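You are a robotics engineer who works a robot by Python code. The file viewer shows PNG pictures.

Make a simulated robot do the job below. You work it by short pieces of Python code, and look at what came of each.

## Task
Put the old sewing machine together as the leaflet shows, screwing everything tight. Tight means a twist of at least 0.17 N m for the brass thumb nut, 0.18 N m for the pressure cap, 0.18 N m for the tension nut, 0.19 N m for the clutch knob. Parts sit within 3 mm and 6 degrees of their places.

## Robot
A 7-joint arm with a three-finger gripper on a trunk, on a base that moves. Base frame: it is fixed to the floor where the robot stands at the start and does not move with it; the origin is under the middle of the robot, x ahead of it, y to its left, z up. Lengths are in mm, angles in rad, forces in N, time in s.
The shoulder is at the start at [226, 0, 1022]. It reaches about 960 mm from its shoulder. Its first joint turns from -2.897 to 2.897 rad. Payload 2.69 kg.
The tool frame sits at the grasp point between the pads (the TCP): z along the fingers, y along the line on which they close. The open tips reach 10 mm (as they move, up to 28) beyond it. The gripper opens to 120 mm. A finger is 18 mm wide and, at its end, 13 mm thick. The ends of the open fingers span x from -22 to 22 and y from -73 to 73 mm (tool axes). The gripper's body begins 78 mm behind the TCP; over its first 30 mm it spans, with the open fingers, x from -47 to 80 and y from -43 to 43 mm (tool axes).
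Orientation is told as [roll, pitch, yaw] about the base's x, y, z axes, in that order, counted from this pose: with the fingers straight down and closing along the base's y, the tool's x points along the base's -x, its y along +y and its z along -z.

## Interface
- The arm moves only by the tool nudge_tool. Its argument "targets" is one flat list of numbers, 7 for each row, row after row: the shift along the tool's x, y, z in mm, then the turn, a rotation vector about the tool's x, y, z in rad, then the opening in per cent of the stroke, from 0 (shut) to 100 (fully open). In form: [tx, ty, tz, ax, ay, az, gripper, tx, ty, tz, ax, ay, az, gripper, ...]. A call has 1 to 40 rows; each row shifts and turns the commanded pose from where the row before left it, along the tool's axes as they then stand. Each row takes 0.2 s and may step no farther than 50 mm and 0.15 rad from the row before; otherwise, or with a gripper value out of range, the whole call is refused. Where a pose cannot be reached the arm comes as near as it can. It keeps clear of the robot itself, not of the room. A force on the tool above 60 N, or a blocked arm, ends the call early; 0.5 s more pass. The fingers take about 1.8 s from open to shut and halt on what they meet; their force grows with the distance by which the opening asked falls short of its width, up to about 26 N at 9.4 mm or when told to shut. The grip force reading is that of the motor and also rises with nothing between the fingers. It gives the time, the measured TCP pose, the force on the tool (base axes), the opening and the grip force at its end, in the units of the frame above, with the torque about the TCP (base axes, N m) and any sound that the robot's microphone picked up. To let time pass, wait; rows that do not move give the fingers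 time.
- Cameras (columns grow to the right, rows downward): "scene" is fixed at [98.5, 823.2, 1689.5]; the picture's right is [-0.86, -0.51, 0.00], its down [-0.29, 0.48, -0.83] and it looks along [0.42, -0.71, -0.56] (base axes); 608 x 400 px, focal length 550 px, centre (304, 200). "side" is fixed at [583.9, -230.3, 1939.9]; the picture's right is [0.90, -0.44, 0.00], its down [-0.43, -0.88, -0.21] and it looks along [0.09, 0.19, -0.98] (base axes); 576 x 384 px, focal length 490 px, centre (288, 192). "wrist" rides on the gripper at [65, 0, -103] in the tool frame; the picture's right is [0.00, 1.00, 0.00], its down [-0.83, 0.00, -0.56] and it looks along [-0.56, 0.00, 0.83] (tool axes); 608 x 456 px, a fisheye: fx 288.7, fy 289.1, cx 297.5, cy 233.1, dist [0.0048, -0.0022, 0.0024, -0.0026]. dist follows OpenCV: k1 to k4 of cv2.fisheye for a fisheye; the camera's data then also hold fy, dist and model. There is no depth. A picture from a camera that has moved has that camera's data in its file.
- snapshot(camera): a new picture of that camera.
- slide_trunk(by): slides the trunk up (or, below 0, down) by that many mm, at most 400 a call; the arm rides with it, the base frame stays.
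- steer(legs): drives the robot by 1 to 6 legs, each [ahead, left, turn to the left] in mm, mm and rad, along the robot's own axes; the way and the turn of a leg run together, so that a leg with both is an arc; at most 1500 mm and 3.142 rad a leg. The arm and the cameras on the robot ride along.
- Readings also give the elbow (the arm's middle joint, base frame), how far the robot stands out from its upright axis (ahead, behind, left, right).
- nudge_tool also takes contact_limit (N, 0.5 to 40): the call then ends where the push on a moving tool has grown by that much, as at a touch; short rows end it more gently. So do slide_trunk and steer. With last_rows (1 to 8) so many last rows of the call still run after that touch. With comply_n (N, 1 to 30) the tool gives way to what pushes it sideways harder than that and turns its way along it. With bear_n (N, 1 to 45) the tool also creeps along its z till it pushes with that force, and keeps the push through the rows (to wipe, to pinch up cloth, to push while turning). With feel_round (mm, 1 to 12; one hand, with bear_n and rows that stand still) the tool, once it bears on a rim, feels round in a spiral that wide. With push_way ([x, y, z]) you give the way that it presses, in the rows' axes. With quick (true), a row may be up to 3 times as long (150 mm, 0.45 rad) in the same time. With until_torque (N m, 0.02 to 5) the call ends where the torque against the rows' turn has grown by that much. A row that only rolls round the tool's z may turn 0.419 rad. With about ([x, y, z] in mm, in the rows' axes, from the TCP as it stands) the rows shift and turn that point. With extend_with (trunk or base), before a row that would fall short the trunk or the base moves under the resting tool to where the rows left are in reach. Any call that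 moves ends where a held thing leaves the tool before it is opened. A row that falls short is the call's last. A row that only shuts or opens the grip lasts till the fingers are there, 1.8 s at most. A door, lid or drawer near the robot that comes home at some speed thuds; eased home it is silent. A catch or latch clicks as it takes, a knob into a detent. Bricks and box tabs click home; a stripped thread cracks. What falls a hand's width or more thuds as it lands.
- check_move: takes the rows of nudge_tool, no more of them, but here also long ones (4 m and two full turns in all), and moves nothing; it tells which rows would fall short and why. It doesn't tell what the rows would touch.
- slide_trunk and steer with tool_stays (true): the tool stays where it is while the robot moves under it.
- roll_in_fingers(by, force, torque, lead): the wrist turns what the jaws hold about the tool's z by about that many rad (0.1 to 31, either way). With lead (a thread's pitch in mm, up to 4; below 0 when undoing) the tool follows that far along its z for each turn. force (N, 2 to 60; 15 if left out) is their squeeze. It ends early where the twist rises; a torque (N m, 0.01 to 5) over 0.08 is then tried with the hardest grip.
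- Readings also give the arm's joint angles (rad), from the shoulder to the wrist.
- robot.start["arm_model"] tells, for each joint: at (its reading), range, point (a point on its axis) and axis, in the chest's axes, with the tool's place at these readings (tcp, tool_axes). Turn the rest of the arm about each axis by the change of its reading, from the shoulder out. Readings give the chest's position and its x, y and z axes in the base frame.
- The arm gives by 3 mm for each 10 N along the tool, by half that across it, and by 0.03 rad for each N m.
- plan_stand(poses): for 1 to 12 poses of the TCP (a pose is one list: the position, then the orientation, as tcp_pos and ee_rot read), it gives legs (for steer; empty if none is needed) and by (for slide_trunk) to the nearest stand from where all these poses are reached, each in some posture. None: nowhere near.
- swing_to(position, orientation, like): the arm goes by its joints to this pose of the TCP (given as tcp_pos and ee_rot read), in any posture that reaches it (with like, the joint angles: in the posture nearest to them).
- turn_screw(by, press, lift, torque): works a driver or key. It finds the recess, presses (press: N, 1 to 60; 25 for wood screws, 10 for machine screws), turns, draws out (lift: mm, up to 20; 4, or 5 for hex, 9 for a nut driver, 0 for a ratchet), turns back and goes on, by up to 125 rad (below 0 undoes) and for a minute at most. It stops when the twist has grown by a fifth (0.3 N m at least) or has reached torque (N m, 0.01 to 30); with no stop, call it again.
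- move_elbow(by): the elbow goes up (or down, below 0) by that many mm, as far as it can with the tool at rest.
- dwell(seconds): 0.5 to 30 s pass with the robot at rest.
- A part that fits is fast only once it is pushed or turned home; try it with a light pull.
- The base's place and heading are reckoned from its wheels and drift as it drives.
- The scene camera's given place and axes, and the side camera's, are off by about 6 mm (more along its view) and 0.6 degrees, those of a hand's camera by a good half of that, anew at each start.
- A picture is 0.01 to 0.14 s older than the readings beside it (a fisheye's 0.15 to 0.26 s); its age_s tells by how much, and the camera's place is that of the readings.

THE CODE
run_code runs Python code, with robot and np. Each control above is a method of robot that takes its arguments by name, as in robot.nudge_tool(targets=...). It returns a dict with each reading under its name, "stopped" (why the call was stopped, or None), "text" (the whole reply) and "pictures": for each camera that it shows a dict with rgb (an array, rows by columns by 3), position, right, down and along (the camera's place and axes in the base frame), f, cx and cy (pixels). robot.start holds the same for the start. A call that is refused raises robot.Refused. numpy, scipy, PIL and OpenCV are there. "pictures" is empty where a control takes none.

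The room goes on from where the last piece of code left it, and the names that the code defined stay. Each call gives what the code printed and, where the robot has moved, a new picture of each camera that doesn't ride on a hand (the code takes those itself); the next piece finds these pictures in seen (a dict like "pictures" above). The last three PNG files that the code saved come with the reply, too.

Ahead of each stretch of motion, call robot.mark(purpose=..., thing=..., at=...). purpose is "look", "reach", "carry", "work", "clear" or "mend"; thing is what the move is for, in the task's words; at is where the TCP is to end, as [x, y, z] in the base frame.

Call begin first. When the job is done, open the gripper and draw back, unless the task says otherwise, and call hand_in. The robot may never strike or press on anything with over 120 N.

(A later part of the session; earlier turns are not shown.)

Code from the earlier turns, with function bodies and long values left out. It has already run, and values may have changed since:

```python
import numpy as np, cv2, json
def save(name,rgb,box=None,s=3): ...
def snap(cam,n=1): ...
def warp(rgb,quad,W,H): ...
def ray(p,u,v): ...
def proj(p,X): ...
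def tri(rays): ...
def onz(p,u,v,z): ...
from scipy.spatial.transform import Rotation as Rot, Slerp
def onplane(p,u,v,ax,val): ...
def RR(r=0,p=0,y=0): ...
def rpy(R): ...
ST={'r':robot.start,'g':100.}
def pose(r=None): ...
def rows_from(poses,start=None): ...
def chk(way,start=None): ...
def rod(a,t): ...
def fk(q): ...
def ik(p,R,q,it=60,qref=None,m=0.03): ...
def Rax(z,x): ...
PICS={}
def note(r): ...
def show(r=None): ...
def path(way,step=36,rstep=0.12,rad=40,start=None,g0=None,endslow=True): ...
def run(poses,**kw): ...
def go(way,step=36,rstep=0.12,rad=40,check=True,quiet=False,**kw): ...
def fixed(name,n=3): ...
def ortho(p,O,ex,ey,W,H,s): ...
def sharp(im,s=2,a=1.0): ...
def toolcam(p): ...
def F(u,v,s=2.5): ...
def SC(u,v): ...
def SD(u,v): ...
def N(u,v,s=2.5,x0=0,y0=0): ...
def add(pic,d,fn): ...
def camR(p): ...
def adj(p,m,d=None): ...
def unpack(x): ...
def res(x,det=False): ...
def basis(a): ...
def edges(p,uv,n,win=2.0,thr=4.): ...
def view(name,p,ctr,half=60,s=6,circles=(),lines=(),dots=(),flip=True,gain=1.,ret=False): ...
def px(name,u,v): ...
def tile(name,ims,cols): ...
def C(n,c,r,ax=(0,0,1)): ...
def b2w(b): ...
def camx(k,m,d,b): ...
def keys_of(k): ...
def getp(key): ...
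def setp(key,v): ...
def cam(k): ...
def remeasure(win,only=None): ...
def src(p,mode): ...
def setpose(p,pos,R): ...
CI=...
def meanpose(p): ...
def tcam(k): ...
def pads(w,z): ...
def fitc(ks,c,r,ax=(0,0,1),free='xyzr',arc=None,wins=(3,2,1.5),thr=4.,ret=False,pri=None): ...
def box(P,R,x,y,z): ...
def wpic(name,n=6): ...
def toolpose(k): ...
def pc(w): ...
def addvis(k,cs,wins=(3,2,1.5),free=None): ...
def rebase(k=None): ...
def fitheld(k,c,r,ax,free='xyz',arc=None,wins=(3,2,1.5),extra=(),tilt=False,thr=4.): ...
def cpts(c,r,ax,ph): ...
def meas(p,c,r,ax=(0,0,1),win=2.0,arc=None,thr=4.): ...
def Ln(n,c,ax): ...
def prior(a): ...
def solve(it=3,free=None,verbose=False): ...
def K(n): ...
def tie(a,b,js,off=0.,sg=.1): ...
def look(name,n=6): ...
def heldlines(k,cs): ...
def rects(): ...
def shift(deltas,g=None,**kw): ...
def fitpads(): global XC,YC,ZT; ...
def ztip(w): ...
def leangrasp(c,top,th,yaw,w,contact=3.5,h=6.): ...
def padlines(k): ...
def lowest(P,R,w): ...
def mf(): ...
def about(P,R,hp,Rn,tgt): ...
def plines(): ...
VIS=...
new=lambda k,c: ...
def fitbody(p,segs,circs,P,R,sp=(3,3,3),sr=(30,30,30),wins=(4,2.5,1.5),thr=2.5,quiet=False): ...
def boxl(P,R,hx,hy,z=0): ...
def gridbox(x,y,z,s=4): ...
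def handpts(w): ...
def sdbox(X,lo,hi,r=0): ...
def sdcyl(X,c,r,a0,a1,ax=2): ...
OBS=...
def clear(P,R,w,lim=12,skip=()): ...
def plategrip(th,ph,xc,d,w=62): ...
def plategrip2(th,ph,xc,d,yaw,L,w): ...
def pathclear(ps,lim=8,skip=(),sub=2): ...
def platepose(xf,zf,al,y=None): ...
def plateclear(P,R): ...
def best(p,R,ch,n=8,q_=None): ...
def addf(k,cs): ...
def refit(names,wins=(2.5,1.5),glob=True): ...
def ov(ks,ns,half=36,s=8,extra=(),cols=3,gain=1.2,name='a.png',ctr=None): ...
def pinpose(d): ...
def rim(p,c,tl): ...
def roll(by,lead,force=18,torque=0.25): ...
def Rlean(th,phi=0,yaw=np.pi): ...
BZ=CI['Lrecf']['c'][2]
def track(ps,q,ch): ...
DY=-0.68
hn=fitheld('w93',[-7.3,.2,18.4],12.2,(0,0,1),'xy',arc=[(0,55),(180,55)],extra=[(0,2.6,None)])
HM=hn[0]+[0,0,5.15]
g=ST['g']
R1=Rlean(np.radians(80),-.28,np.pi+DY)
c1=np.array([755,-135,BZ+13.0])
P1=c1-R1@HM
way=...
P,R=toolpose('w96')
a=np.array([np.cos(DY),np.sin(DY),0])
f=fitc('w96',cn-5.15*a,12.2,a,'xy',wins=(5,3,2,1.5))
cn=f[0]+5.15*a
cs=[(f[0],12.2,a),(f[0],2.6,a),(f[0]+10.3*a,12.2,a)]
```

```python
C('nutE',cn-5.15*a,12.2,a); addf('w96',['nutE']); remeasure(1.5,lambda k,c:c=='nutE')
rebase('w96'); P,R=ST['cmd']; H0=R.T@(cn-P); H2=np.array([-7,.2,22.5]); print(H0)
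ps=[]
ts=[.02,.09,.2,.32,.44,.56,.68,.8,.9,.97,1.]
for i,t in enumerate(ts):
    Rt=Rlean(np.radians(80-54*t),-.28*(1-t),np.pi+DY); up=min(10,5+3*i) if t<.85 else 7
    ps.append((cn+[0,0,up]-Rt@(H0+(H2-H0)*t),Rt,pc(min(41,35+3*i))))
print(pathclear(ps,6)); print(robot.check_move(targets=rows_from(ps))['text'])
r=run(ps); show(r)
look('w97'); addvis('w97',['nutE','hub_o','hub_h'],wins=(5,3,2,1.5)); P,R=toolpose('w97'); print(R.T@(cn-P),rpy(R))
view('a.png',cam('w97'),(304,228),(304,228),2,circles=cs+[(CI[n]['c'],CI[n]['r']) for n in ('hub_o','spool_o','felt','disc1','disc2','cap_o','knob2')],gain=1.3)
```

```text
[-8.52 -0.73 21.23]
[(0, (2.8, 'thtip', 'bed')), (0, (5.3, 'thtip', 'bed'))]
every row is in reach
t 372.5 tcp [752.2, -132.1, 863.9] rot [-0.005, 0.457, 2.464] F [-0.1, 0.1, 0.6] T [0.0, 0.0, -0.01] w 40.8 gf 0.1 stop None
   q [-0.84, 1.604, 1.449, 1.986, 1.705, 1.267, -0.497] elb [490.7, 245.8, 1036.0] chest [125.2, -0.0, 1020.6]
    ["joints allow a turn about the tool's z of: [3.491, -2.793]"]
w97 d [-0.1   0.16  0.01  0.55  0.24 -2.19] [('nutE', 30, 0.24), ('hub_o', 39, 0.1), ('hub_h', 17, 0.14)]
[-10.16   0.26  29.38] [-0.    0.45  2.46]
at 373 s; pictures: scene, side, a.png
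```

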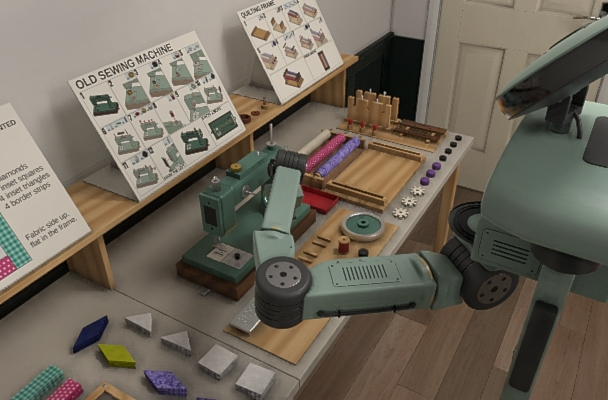

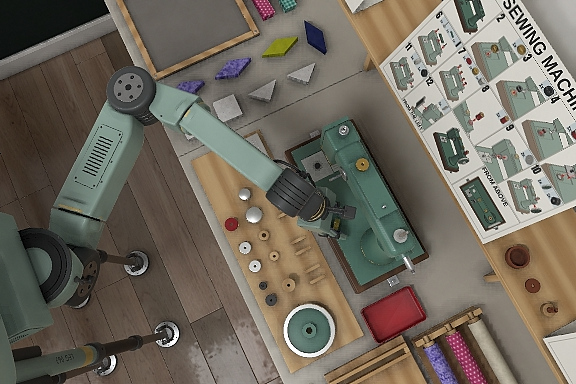

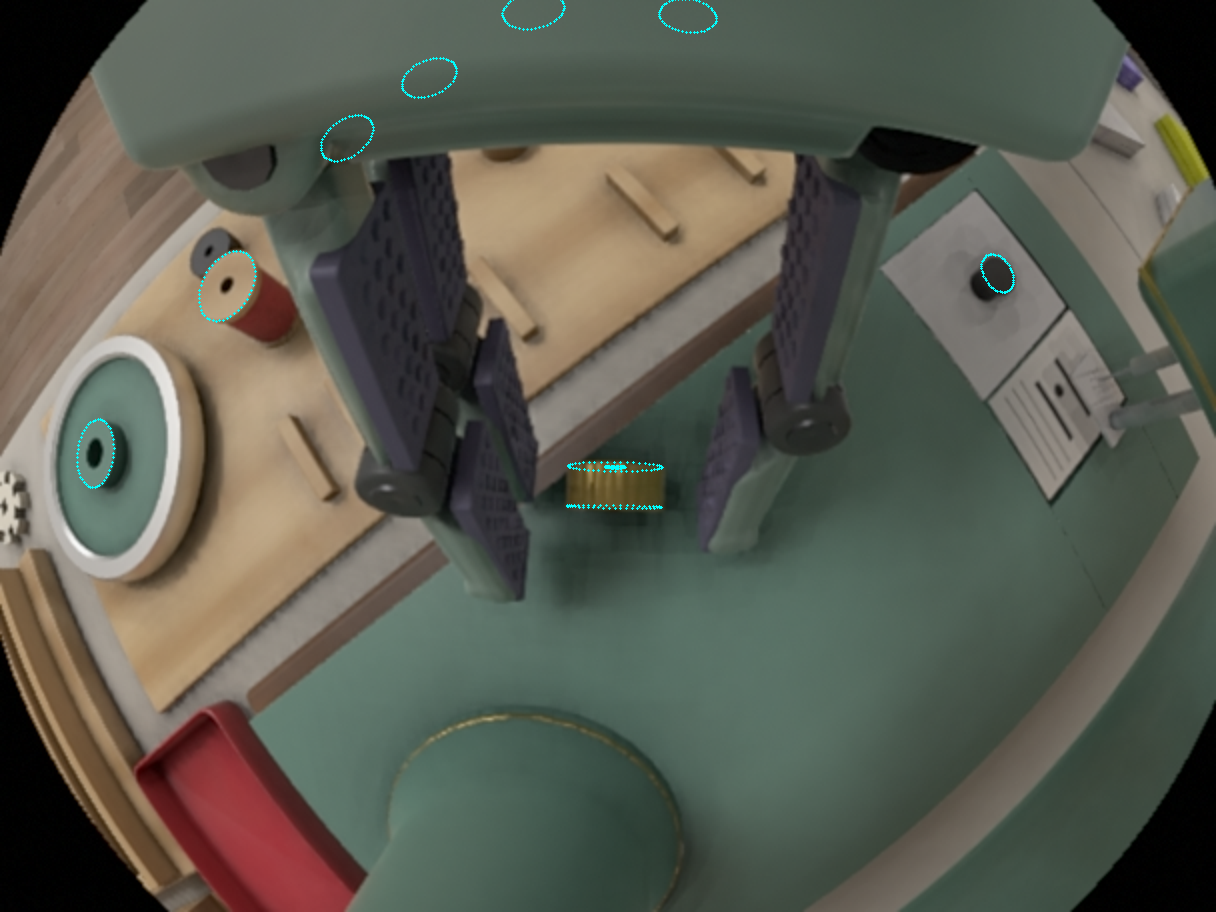

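```python
addvis('w97',['spool_o','knob2']); rebase('w97'); P,R=ST['cmd']; H2=np.array([-7.,.2,21.3]); R2=Rlean(np.radians(26),0,np.pi+DY); P2=cn-R2@H2; print(P2-P,clear(P2,R2,32,6))
r=run([(P+(P2-P)*.6,R2,pc(36)),(P2,R2,pc(32))],contact_limit=3); show(r)
r=shift([(0,0,0,pc(16))])
look('w98'); print(mf()); addvis('w98',['hub_o','hub_h','spool_o','knob2']); rebase('w98'); P,R=ST['cmd']; H2=R.T@(cn-P); print(H2)
at=R.T@a; hs=[(H2-5.15*at,12.2,at),(H2+5.15*at,12.2,at)]
view('a.png',tcam('w98'),H2,(70,60),7,circles=hs,gain=1.5)
g=ST['g']; R3=Rlean(np.radians(64),0,np.pi-1.2); corner=np.array([-22.7,13,28.0]); BD=766.3
P3=np.array([657,-95,0.])-R3@H2; P3[2]=BD+.8-(R3@corner)[2]; print(P3,P3+R3@H2)
way=[(P+[-8,2,22],R,g),(np.array([705,-110,872.]),Rlean(.65,0,np.pi-.9),g),(P3+[4,-2,40],Rlean(1.02,0,np.pi-1.15),g),(P3+[0,0,5],R3,g)]
ps=path(way,step=22,rad=20,rstep=.1); print(len(ps),pathclear(ps,8)); print(robot.check_move(targets=rows_from(ps))['text'])
```

```text
w97 d [-0.3  -0.33 -0.29  2.07  1.47 -1.  ] [('nutE', 29, 0.28), ('hub_o', 39, 0.12), ('hub_h', 17, 0.17), ('spool_o', 46, 0.2), ('knob2', 26, 0.26)]
[ 0.96 -0.11 -8.37] [(2.7, 'f2tip', 'bed'), (3.0, 'thtip', 'bed')]
t 373.8 tcp [751.1, -132.0, 854.6] rot [0.006, 0.453, 2.46] F [-0.5, -0.3, -0.8] T [-0.01, 0.01, -0.02] w 31.6 gf 0.0 stop None
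   q [-0.843, 1.59, 1.461, 1.979, 1.71, 1.255, -0.483] elb [491.5, 246.9, 1033.9] chest [125.2, -0.0, 1020.6]
    ["joints allow a turn about the tool's z of: [3.491, -2.793]"]
t 374.6 tcp [751.1, -132.0, 854.4] rot [0.006, 0.453, 2.46] F [0.4, -0.5, -0.2] T [0.06, 0.01, -0.05] w 24.8 gf 20.7 stop None
   q [-0.843, 1.59, 1.461, 1.979, 1.71, 1.255, -0.483] elb [491.5, 246.9, 1033.9] chest [125.2, -0.0, 1020.6]
    ['mean force: [0.27, -0.14, 0.16]', "joints allow a turn about the tool's z of: [3.491, -2.793]"]
[ 0.56 -0.18  0.17]
w98 d [ 0.54 -0.14  0.81  0.95 -1.81  0.26] [('hub_o', 40, 0.11), ('hub_h', 18, 0.13), ('spool_o', 47, 0.12), ('knob2', 24, 0.23)]
[-6.7   0.05 21.82]
[651.   -79.44 799.78] [657.   -95.   784.19]
12 [(0, (7.2, 'f2tip', 'bed')), (11, (4.8, 'f2tip', 'board'))]
every row is in reach
at 375 s; pictures: scene, side, a.png
```

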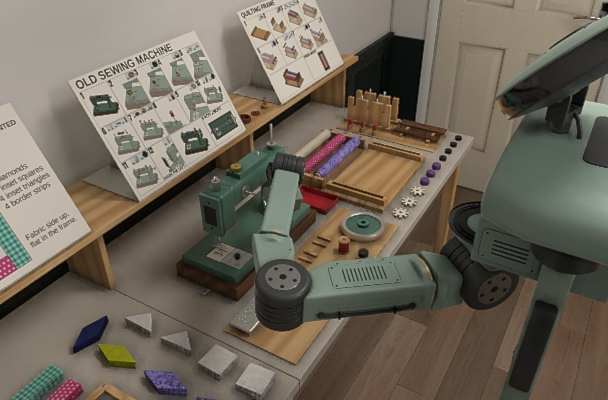

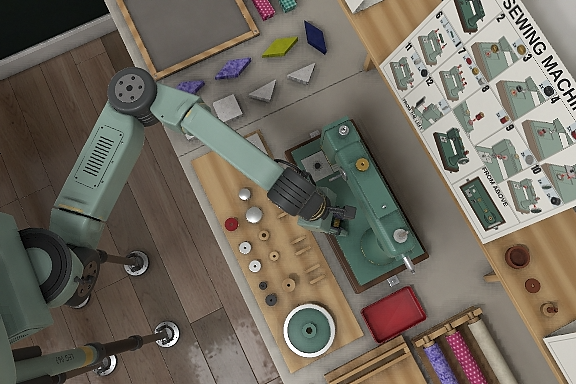

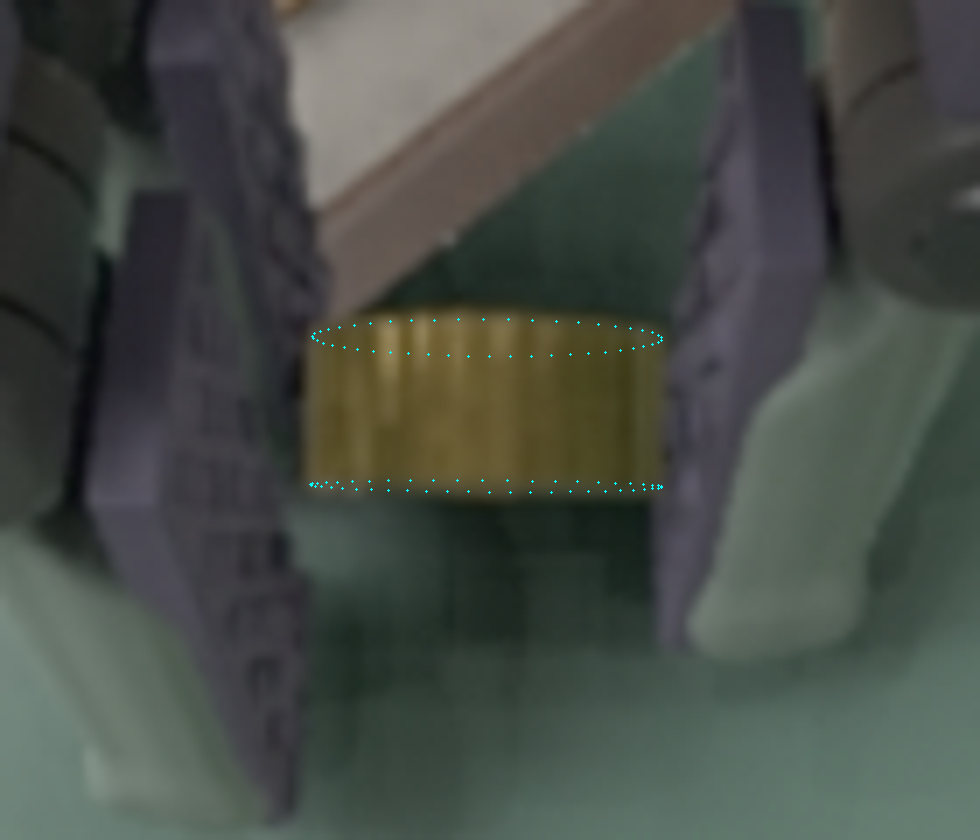

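```python
robot.mark(purpose='mend',thing='brass thumb nut',at=[float(x) for x in P3])
r=go(way,step=22,rad=20,rstep=.1)
if not r['stopped']:
    r=shift([(0,0,-2),(0,0,-1.5),(0,0,-1),(0,0,-1),(0,0,-.7)],contact_limit=2.5)
look('w99'); print(mf()); P,R=toolpose('w99'); print(P-P3,P+R@H2)
view('a.png',cam('w99'),(304,228),(304,228),2,circles=heldlines('w99',hs)+[(CI[n]['c'],CI[n]['r']) for n in ('hub_o','spool_o','felt','disc1','disc2','sstand')],gain=1.3)
```

```text
t 376.9 tcp [697.0, -106.1, 865.5] rot [0.0, 0.718, 2.2] F [0.0, 0.2, -0.2] T [-0.04, 0.0, -0.02] w 15.5 gf 0.0 stop stopped in row 7: the held thing left the tool; the commanded pose is now the measured one
   q [-1.152, 1.417, 1.429, 2.232, 1.7, 1.061, -0.14] elb [400.2, 313.2, 972.0] chest [125.3, -0.2, 1020.5]
    ["joints allow a turn about the tool's z of: [3.142, -2.967]", 'stopped in row 7: the held thing left the tool; the commanded pose is now the measured one']
   err [0. 0. 0.] [0. 0. 0.]
[-0.32  0.1   0.1 ]
[ 45.57 -26.06  65.96] [ 702.04 -113.03  844.9 ]
at 377 s; pictures: scene, side, a.png
```

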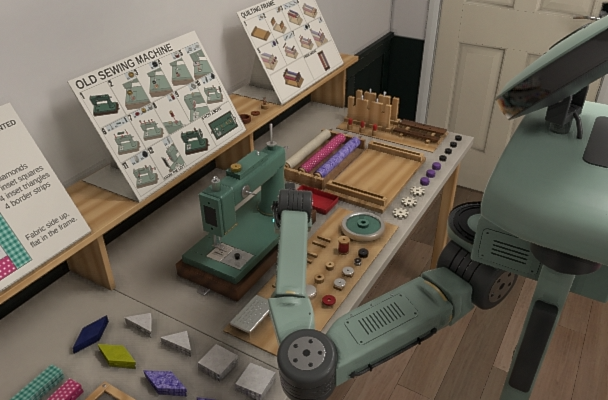

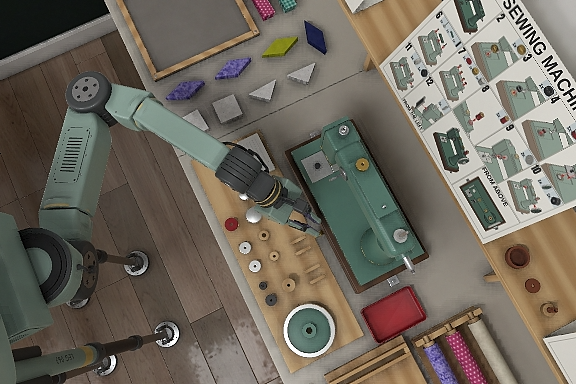

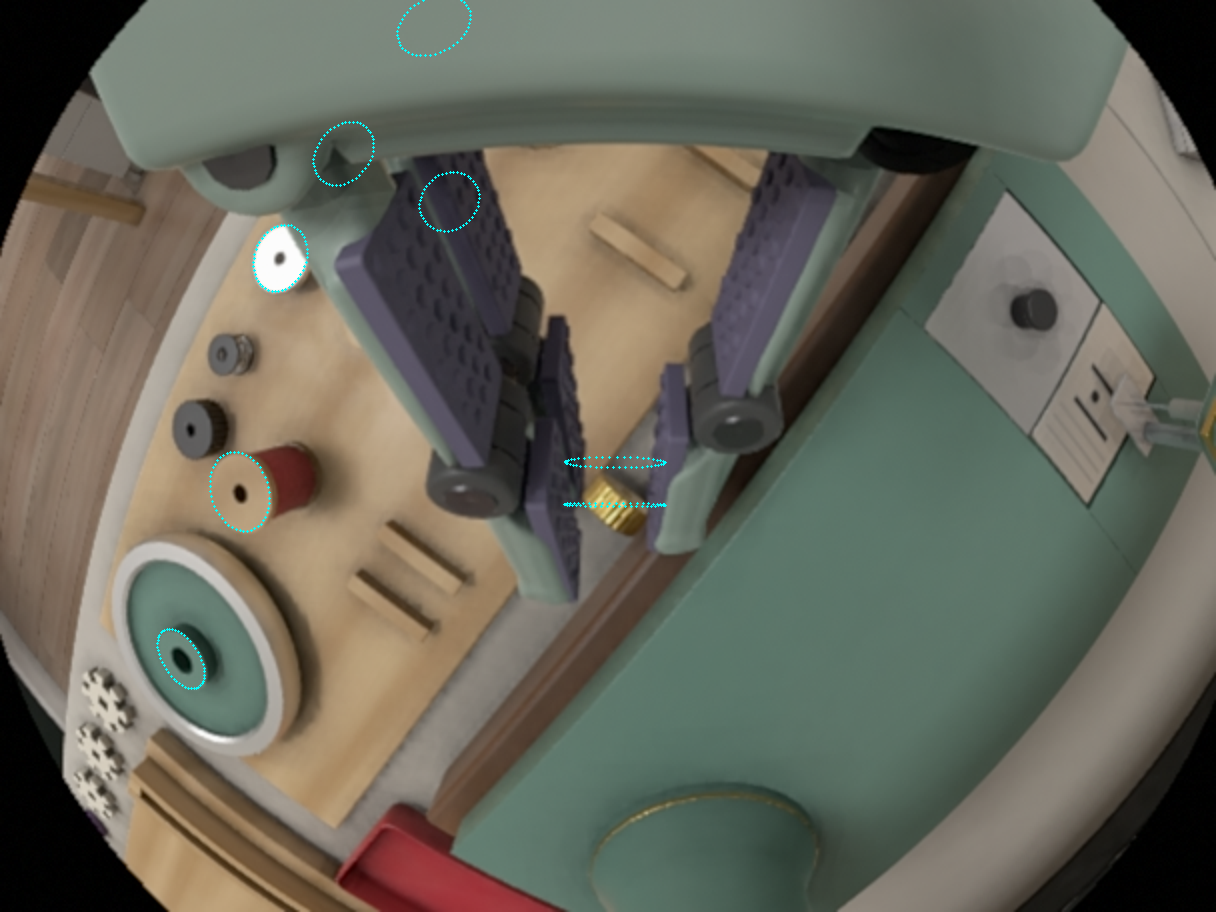

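```python
look('w100'); fixed('f100'); addvis('w100',['hub_o','hub_h','spool_o','knob2','disc2'])
def face(k,c,half=15,s=13,gain=1.4,ex=(1,0,0),ey=(0,-1,0)):
    ex=np.array(ex,float);ey=np.array(ey,float); im=ortho(cam(k),np.array(c)-half*ex-half*ey,ex,ey,2*half,2*half,s).astype(float)
    im=np.clip(im/np.percentile(im,97)*215,0,255).astype(np.uint8).copy(); cv2.putText(im,k,(5,25),0,.8,(255,255,255),2); return im
nA=CI['nutA_o']['c'];nB=CI['nutB_o']['c'];nC=CI['nutC']['c'];nD=np.array([823.3,-161.6,1028.5])
T=[face('w5',nB),face('w6',nB),face('w64',nB),face('w66',nB),face('w69',nA),face('w83',nA),face('w89',[823,-71.3,1031.7]),face('w90',[823.5,-71.3,1028.3])]
U=[face('w73',nC),face('w74',nC),face('w75',nC),face('w79',nD),face('w85',nD),face('w90',nD),face('w91',nD),face('w92',nD)]
tile('a.png',T+U,4)
n0=onz(cam('w100'),*F(615,505,2),774); print(n0)
tile('b.png',[view('x',cam(k),n0,h,s,ret=True,gain=1.4) for k,h,s in (('w99',30,13),('w100',30,13),('f100_scene',20,19),('f100_side',20,19))],2)
```

```text
w100 d [-1.2   0.47  0.15 -1.54 -3.07 -1.19] [('hub_o', 39, 0.09), ('hub_h', 17, 0.15), ('spool_o', 49, 0.11), ('knob2', 26, 0.2), ('disc2', 34, 0.11)]
[ 713.41 -131.54  774.  ]
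at 378 s; pictures: scene, side, a.png, b.png
```

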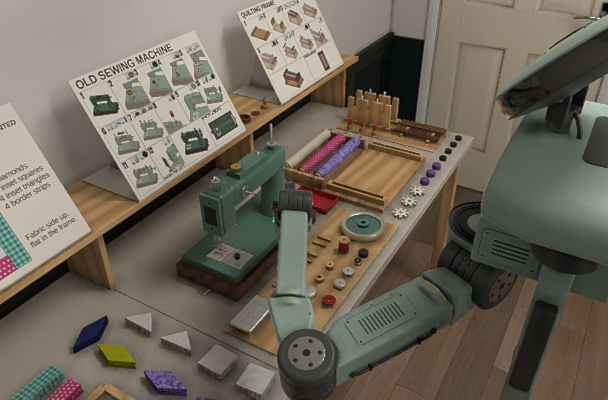

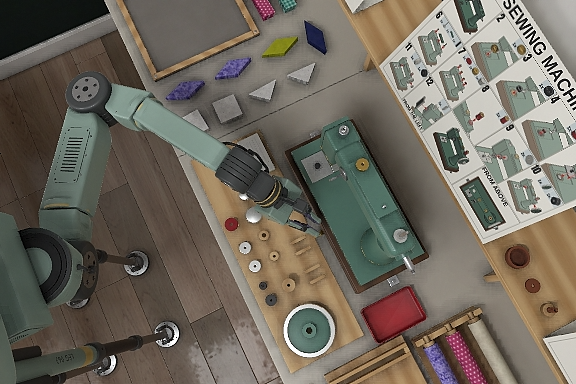

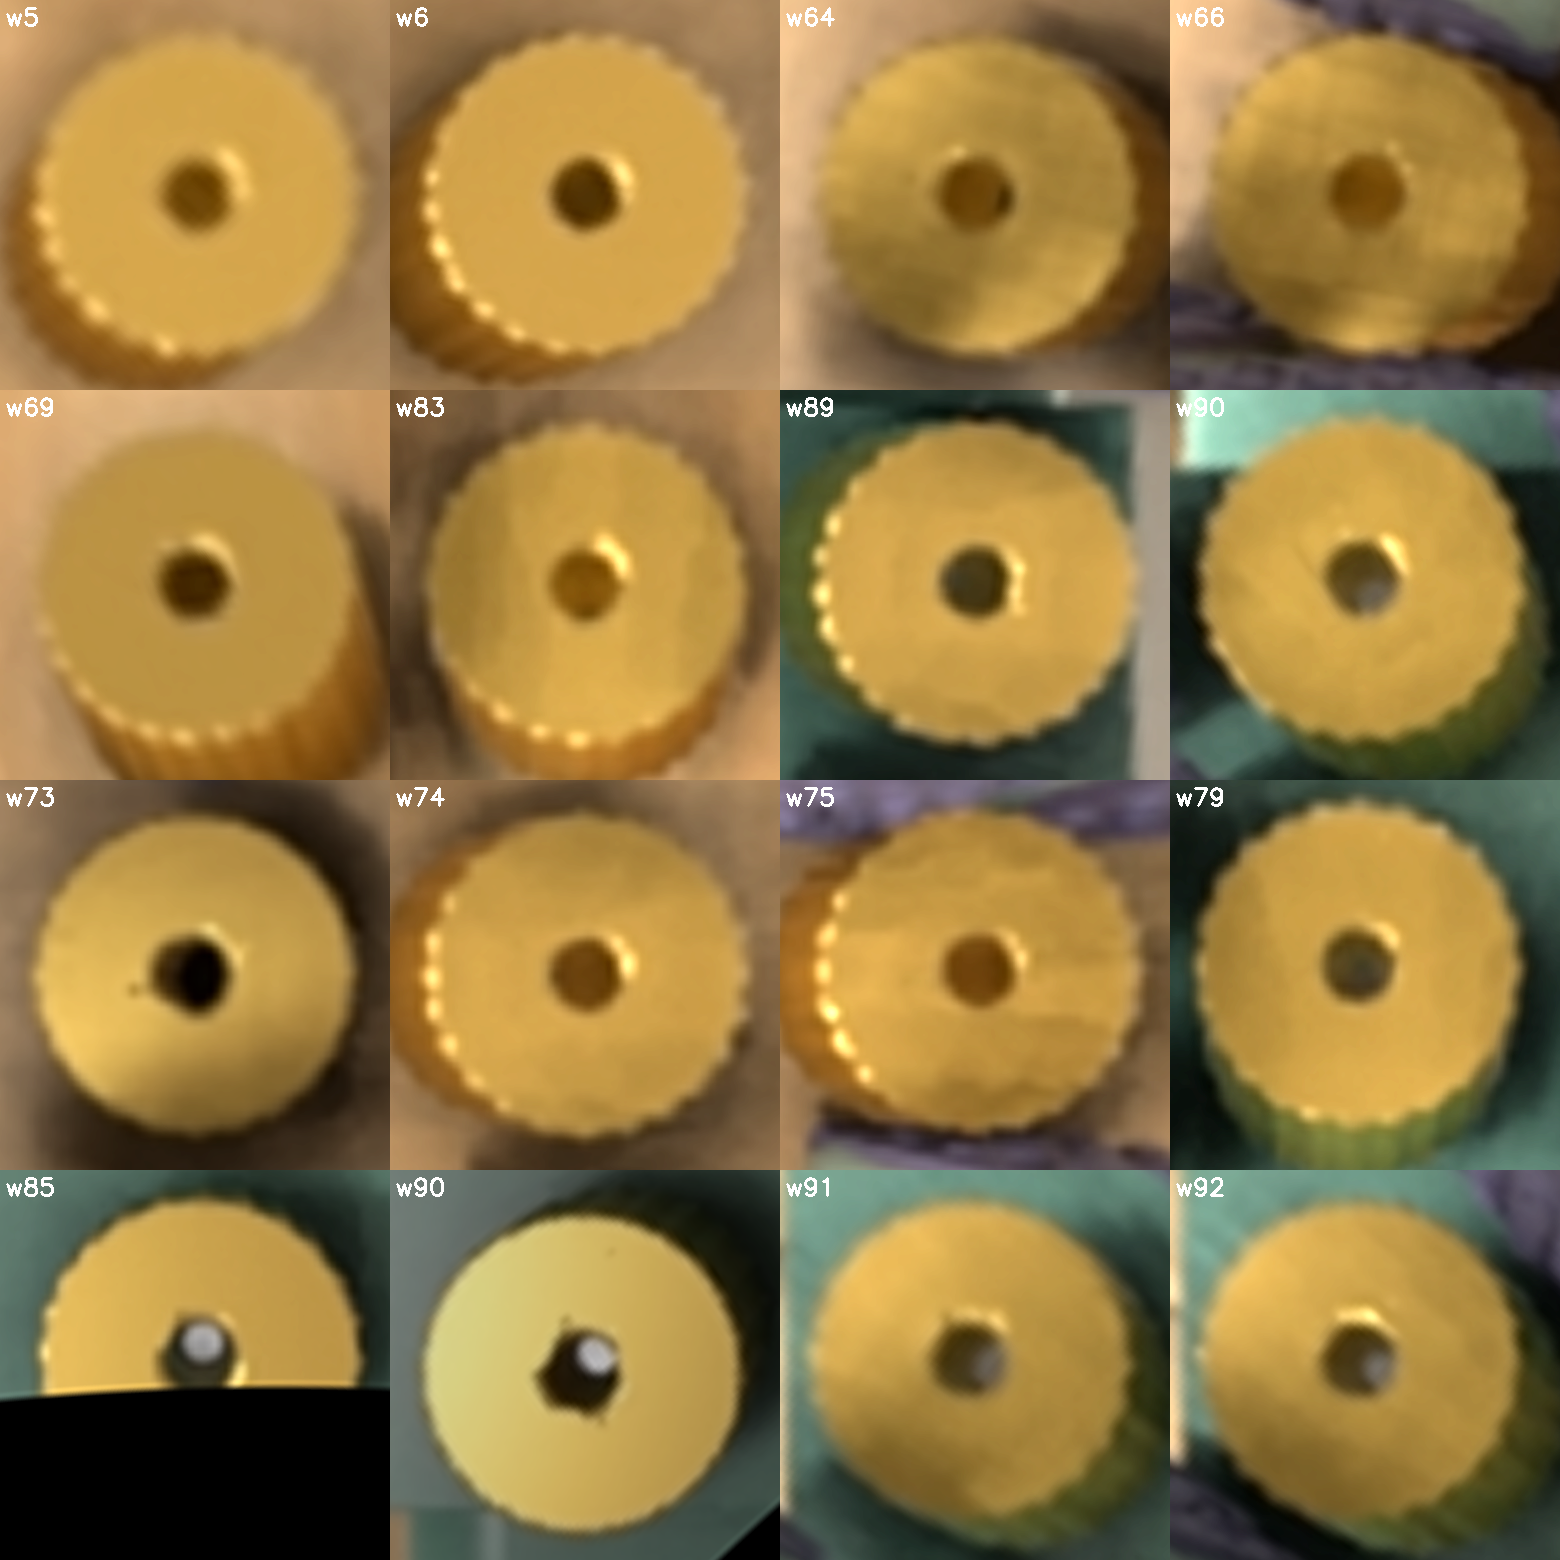

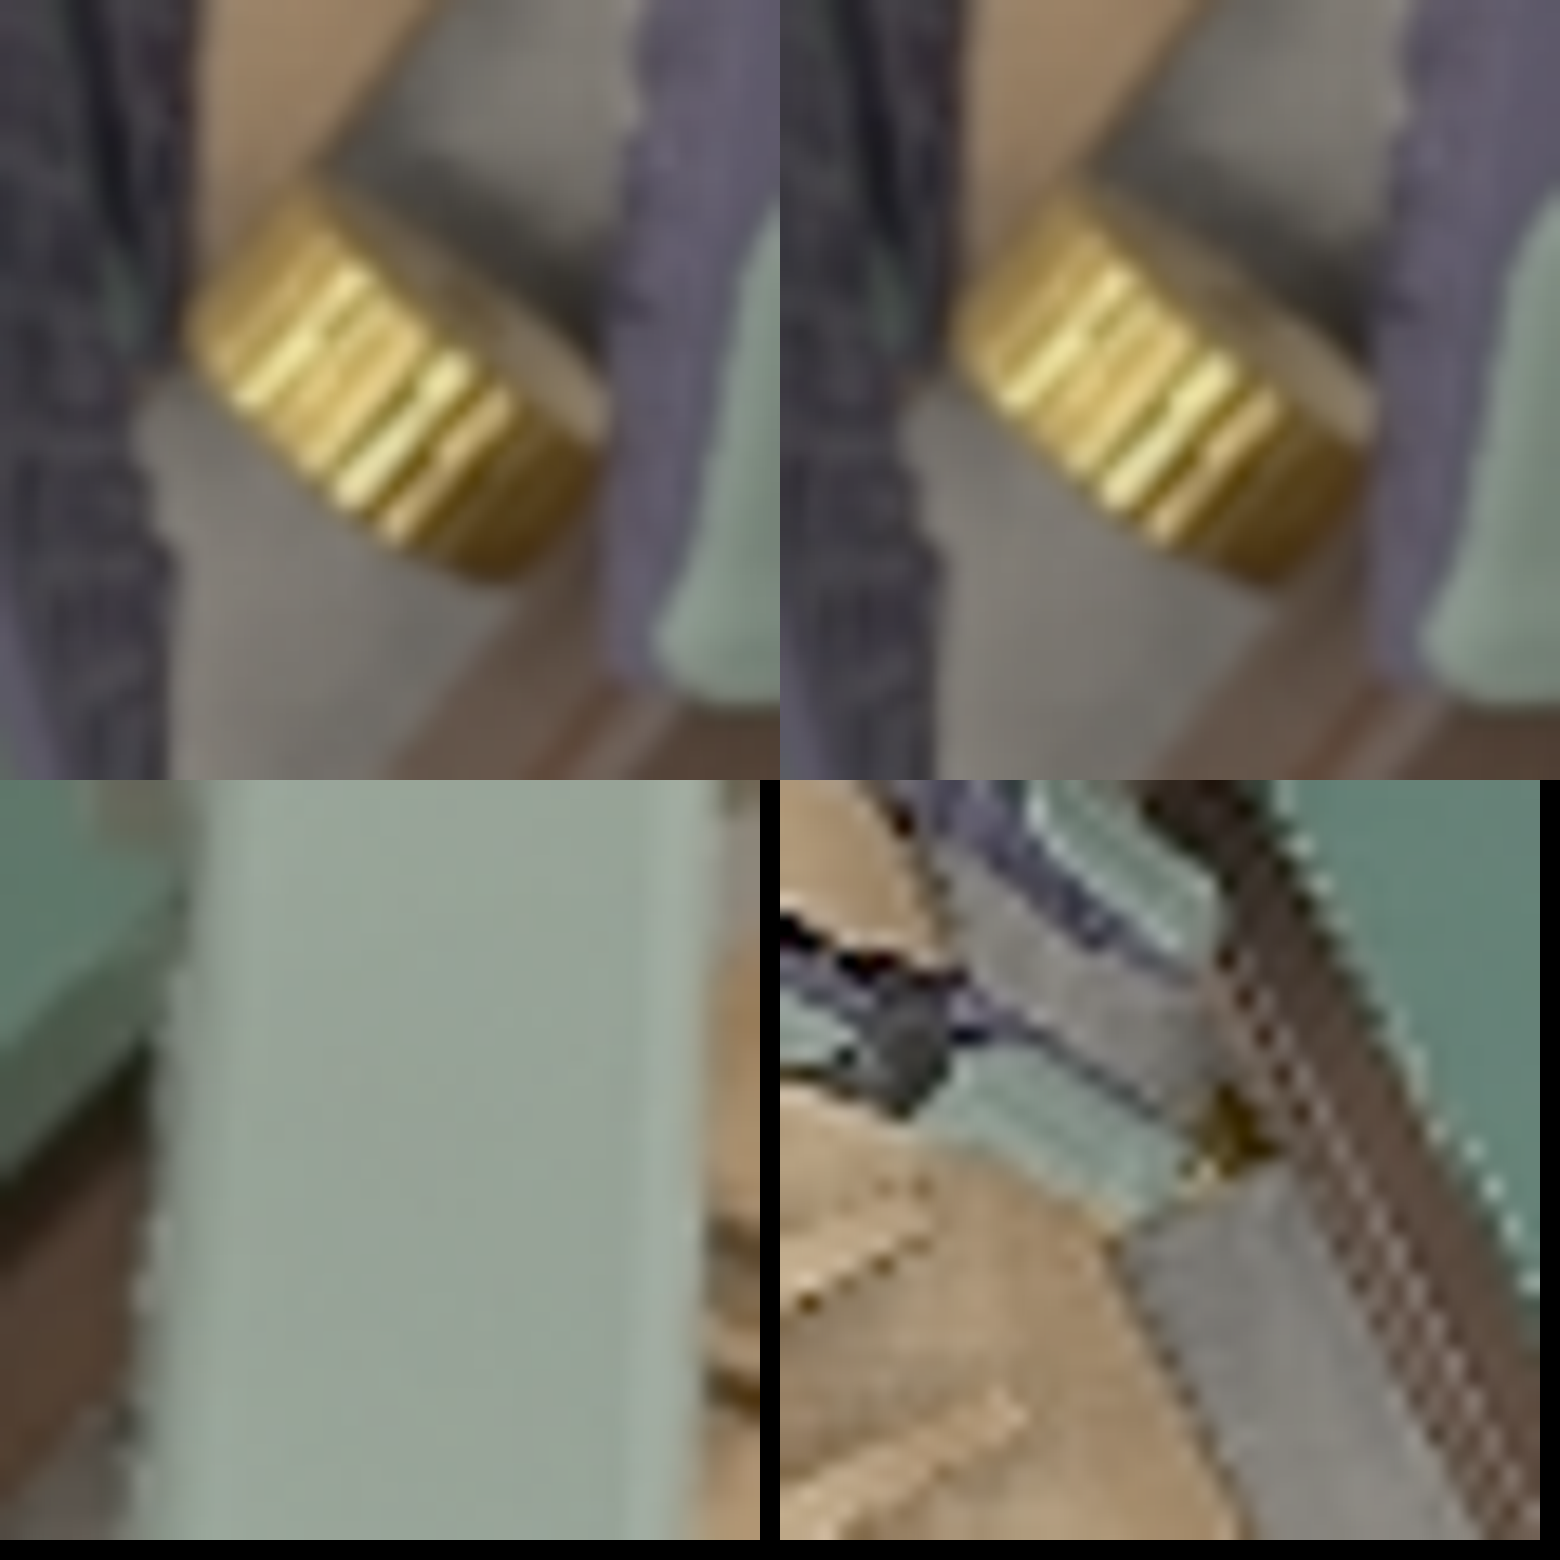

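```python
c=cam('w100')
def bpx(u,v): 
    uv=proj(c,n0); x0=int(round(uv[0]-30));y0=int(round(uv[1]-30)); return (x0+(780-u)/13-.5,y0+(780-v)/13-.5)
A=[onz(c,*bpx(*p),774.1) for p in ((308,182),(610,432),(183,332),(500,585))]; print(A)
e=(A[1]-A[0])+(A[3]-A[2]); yw=np.arctan2(e[1],e[0]); nn=np.mean(A,0); print(nn,yw)
ay=np.array([-np.sin(yw),np.cos(yw),0]); cs=[(nn+5.4*ay,12.3,ay),(nn-5.4*ay,12.3,ay)]
Rm=RR(0,0,np.pi+yw); Pg=np.array([704.6,nn[1]-(nn[0]-704.6)*np.tan(yw)*1,795.4]); print(Rm.T@(nn-Pg),clear(Pg,Rm,22,12))
rebase('w100'); P,R=ST['cmd']
way=[(np.array([698,-122,858.]),RR(0,.25,2.85),pc(22)),(Pg+[-1.5,0,42],Rm,pc(24))]
ps=path(way,step=22,rstep=.12); print(len(ps),pathclear(ps,10))
robot.mark(purpose='mend',thing='brass thumb nut',at=[float(x) for x in Pg])
r=go(way,step=22,rstep=.12)
look('w101'); addvis('w101',['hub_o','hub_h','spool_o','knob2'])
view('a.png',cam('w101'),(304,228),(304,228),3,circles=cs+[(CI[n]['c'],CI[n]['r']) for n in ('knob2','hub_o','spool_o','disc1','disc2','sstand')],gain=1.2)
```

```text
[array([ 703.01, -124.62,  774.1 ]), array([ 725.55, -126.11,  774.1 ]), array([ 702.4 , -135.93,  774.1 ]), array([ 725.94, -137.2 ,  774.1 ])]
[ 714.22 -130.97  774.1 ] -0.05970991603742259
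[ 9.64  0.   21.3 ] [(-0.2, 'f2tip', 'board'), (-0.2, 'thtip', 'board'), (2.8, 'f1tip', 'base'), (5.4, 'f1tip', 'board')]
11 [(10, (8.8, 'f1tip', 'base'))]
t 380.7 tcp [702.8, -132.0, 837.3] rot [-0.002, -0.003, 3.084] F [0.3, -0.2, 0.9] T [-0.02, 0.03, 0.0] w 23.6 gf 0.2 stop None
   q [-0.644, 1.677, 1.522, 1.819, 1.452, 1.593, -1.117] elb [535.3, 186.8, 1061.3] chest [125.2, -0.0, 1020.6]
    ["joints allow a turn about the tool's z of: [4.014, -1.92]"]
   err [-0.3  -1.61 -0.1 ] [2.17 2.88 2.11]
w101 d [ 0.12 -0.08 -0.2   0.61 -0.31 -1.85] [('hub_o', 38, 0.16), ('hub_h', 17, 0.15), ('spool_o', 13, 0.49), ('knob2', 29, 0.34)]
at 381 s; pictures: scene, side, a.png
```

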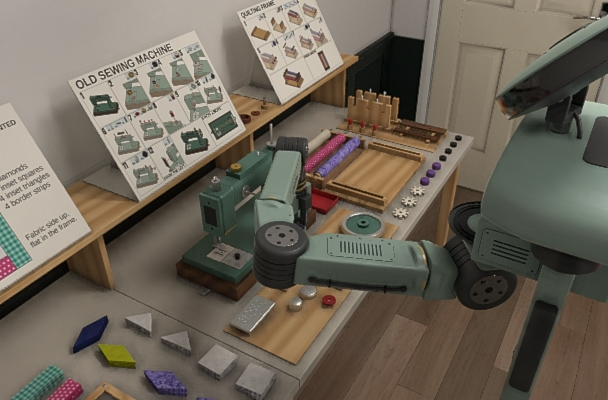

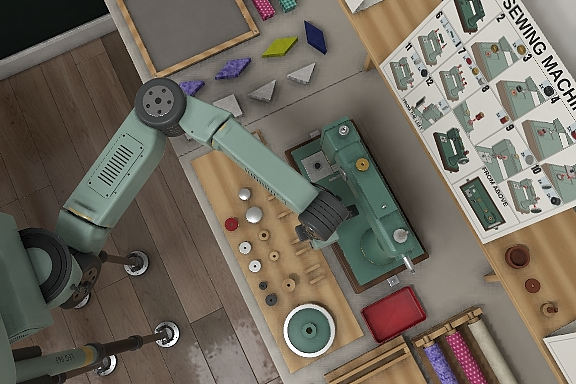

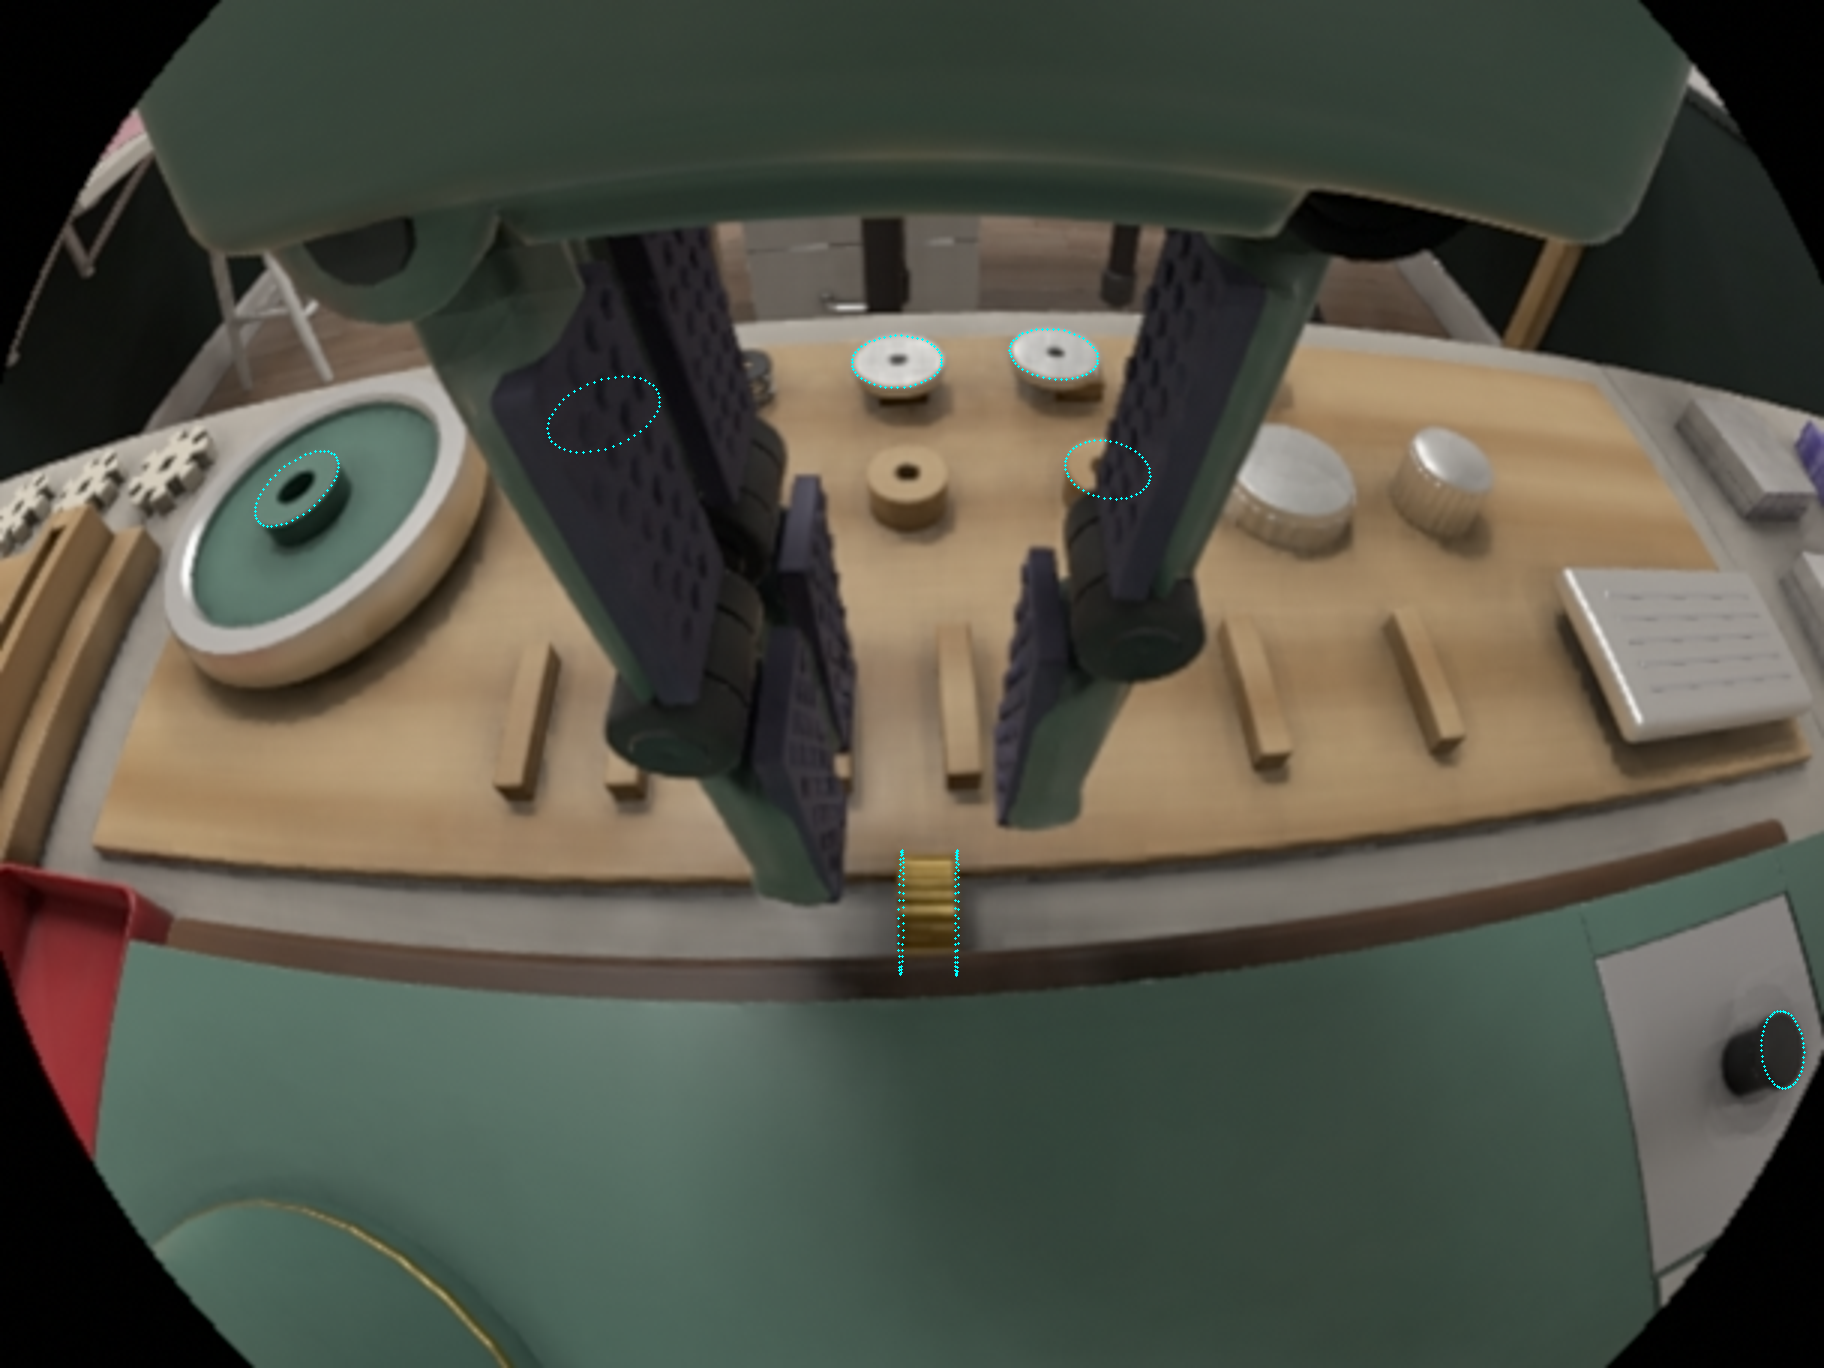

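```python
import inspect,time
print(nn,yw,Pg,ST['cmd'][0],rpy(ST['cmd'][1]),ST['g'])
print([v for v in VIS if v[0]=='w101'])
save('a.png',PICS['w101']['rgb'][::-1,::-1],s=2.5)
```

```text
[ 714.22 -130.97  774.1 ] -0.05970991603742259 [ 704.6  -130.39  795.4 ] [ 703.1  -130.39  837.4 ] [0.   0.   3.08] 19.983347210657783
[('w101', 'hub_o', None), ('w101', 'hub_h', None), ('w101', 'spool_o', None), ('w101', 'knob2', None)]
at 381 s; pictures: a.png
```

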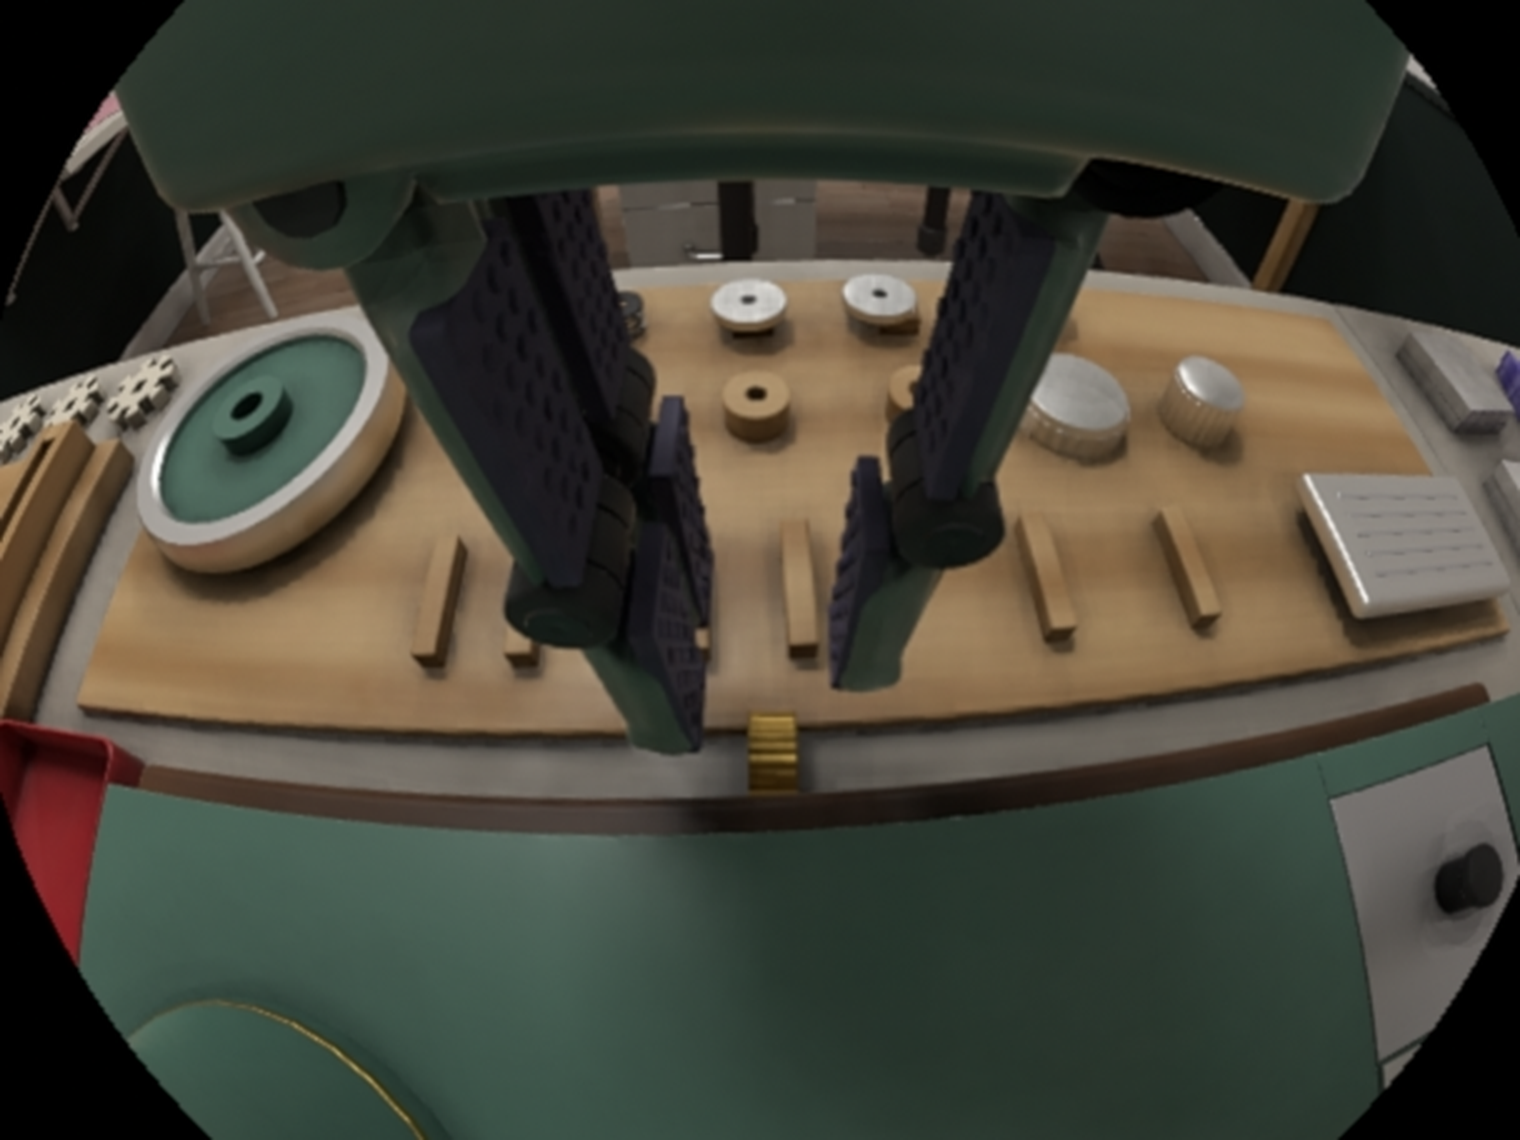

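```python
VIS[:]=[v for v in VIS if v[:2]!=('w101','spool_o')]
addvis('w101',['disc1','disc2','clutch_o','hub_o','hub_h','knob2'])
P,R=toolpose('w101'); print(P,rpy(R),pose()[0])
ax=np.array([-np.sin(yw),np.cos(yw),0])
print(ax)
view('a.png',cam('w101'),nn,(50,40),12,circles=[(nn+ax*5.5,12.3,ax),(nn-ax*5.5,12.3,ax)],lines=[[(701,-180,766.3),(701,-80,766.3)]])
print(clear(Pg,Rm,24,6))
print(list(OBS))
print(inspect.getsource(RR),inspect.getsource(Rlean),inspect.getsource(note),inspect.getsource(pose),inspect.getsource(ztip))
```

```text
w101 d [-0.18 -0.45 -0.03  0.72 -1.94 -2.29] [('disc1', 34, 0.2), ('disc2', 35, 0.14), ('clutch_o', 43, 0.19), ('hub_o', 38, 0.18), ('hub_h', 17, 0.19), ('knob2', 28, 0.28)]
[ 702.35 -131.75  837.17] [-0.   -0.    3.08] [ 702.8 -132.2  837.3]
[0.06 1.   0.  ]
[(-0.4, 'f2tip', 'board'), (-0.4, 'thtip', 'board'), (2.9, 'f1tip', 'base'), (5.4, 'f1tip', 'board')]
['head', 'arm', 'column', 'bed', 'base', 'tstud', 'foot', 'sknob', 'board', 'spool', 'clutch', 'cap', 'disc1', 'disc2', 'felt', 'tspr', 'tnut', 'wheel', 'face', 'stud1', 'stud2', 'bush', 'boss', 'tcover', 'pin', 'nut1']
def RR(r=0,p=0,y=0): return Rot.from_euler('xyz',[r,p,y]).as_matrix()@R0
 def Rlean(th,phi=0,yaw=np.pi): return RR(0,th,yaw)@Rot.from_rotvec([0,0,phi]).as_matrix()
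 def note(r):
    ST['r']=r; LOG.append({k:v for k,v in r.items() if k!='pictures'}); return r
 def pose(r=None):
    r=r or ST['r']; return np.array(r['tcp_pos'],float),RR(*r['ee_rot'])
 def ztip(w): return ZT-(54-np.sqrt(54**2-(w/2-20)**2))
at 381 s; pictures: a.png
```

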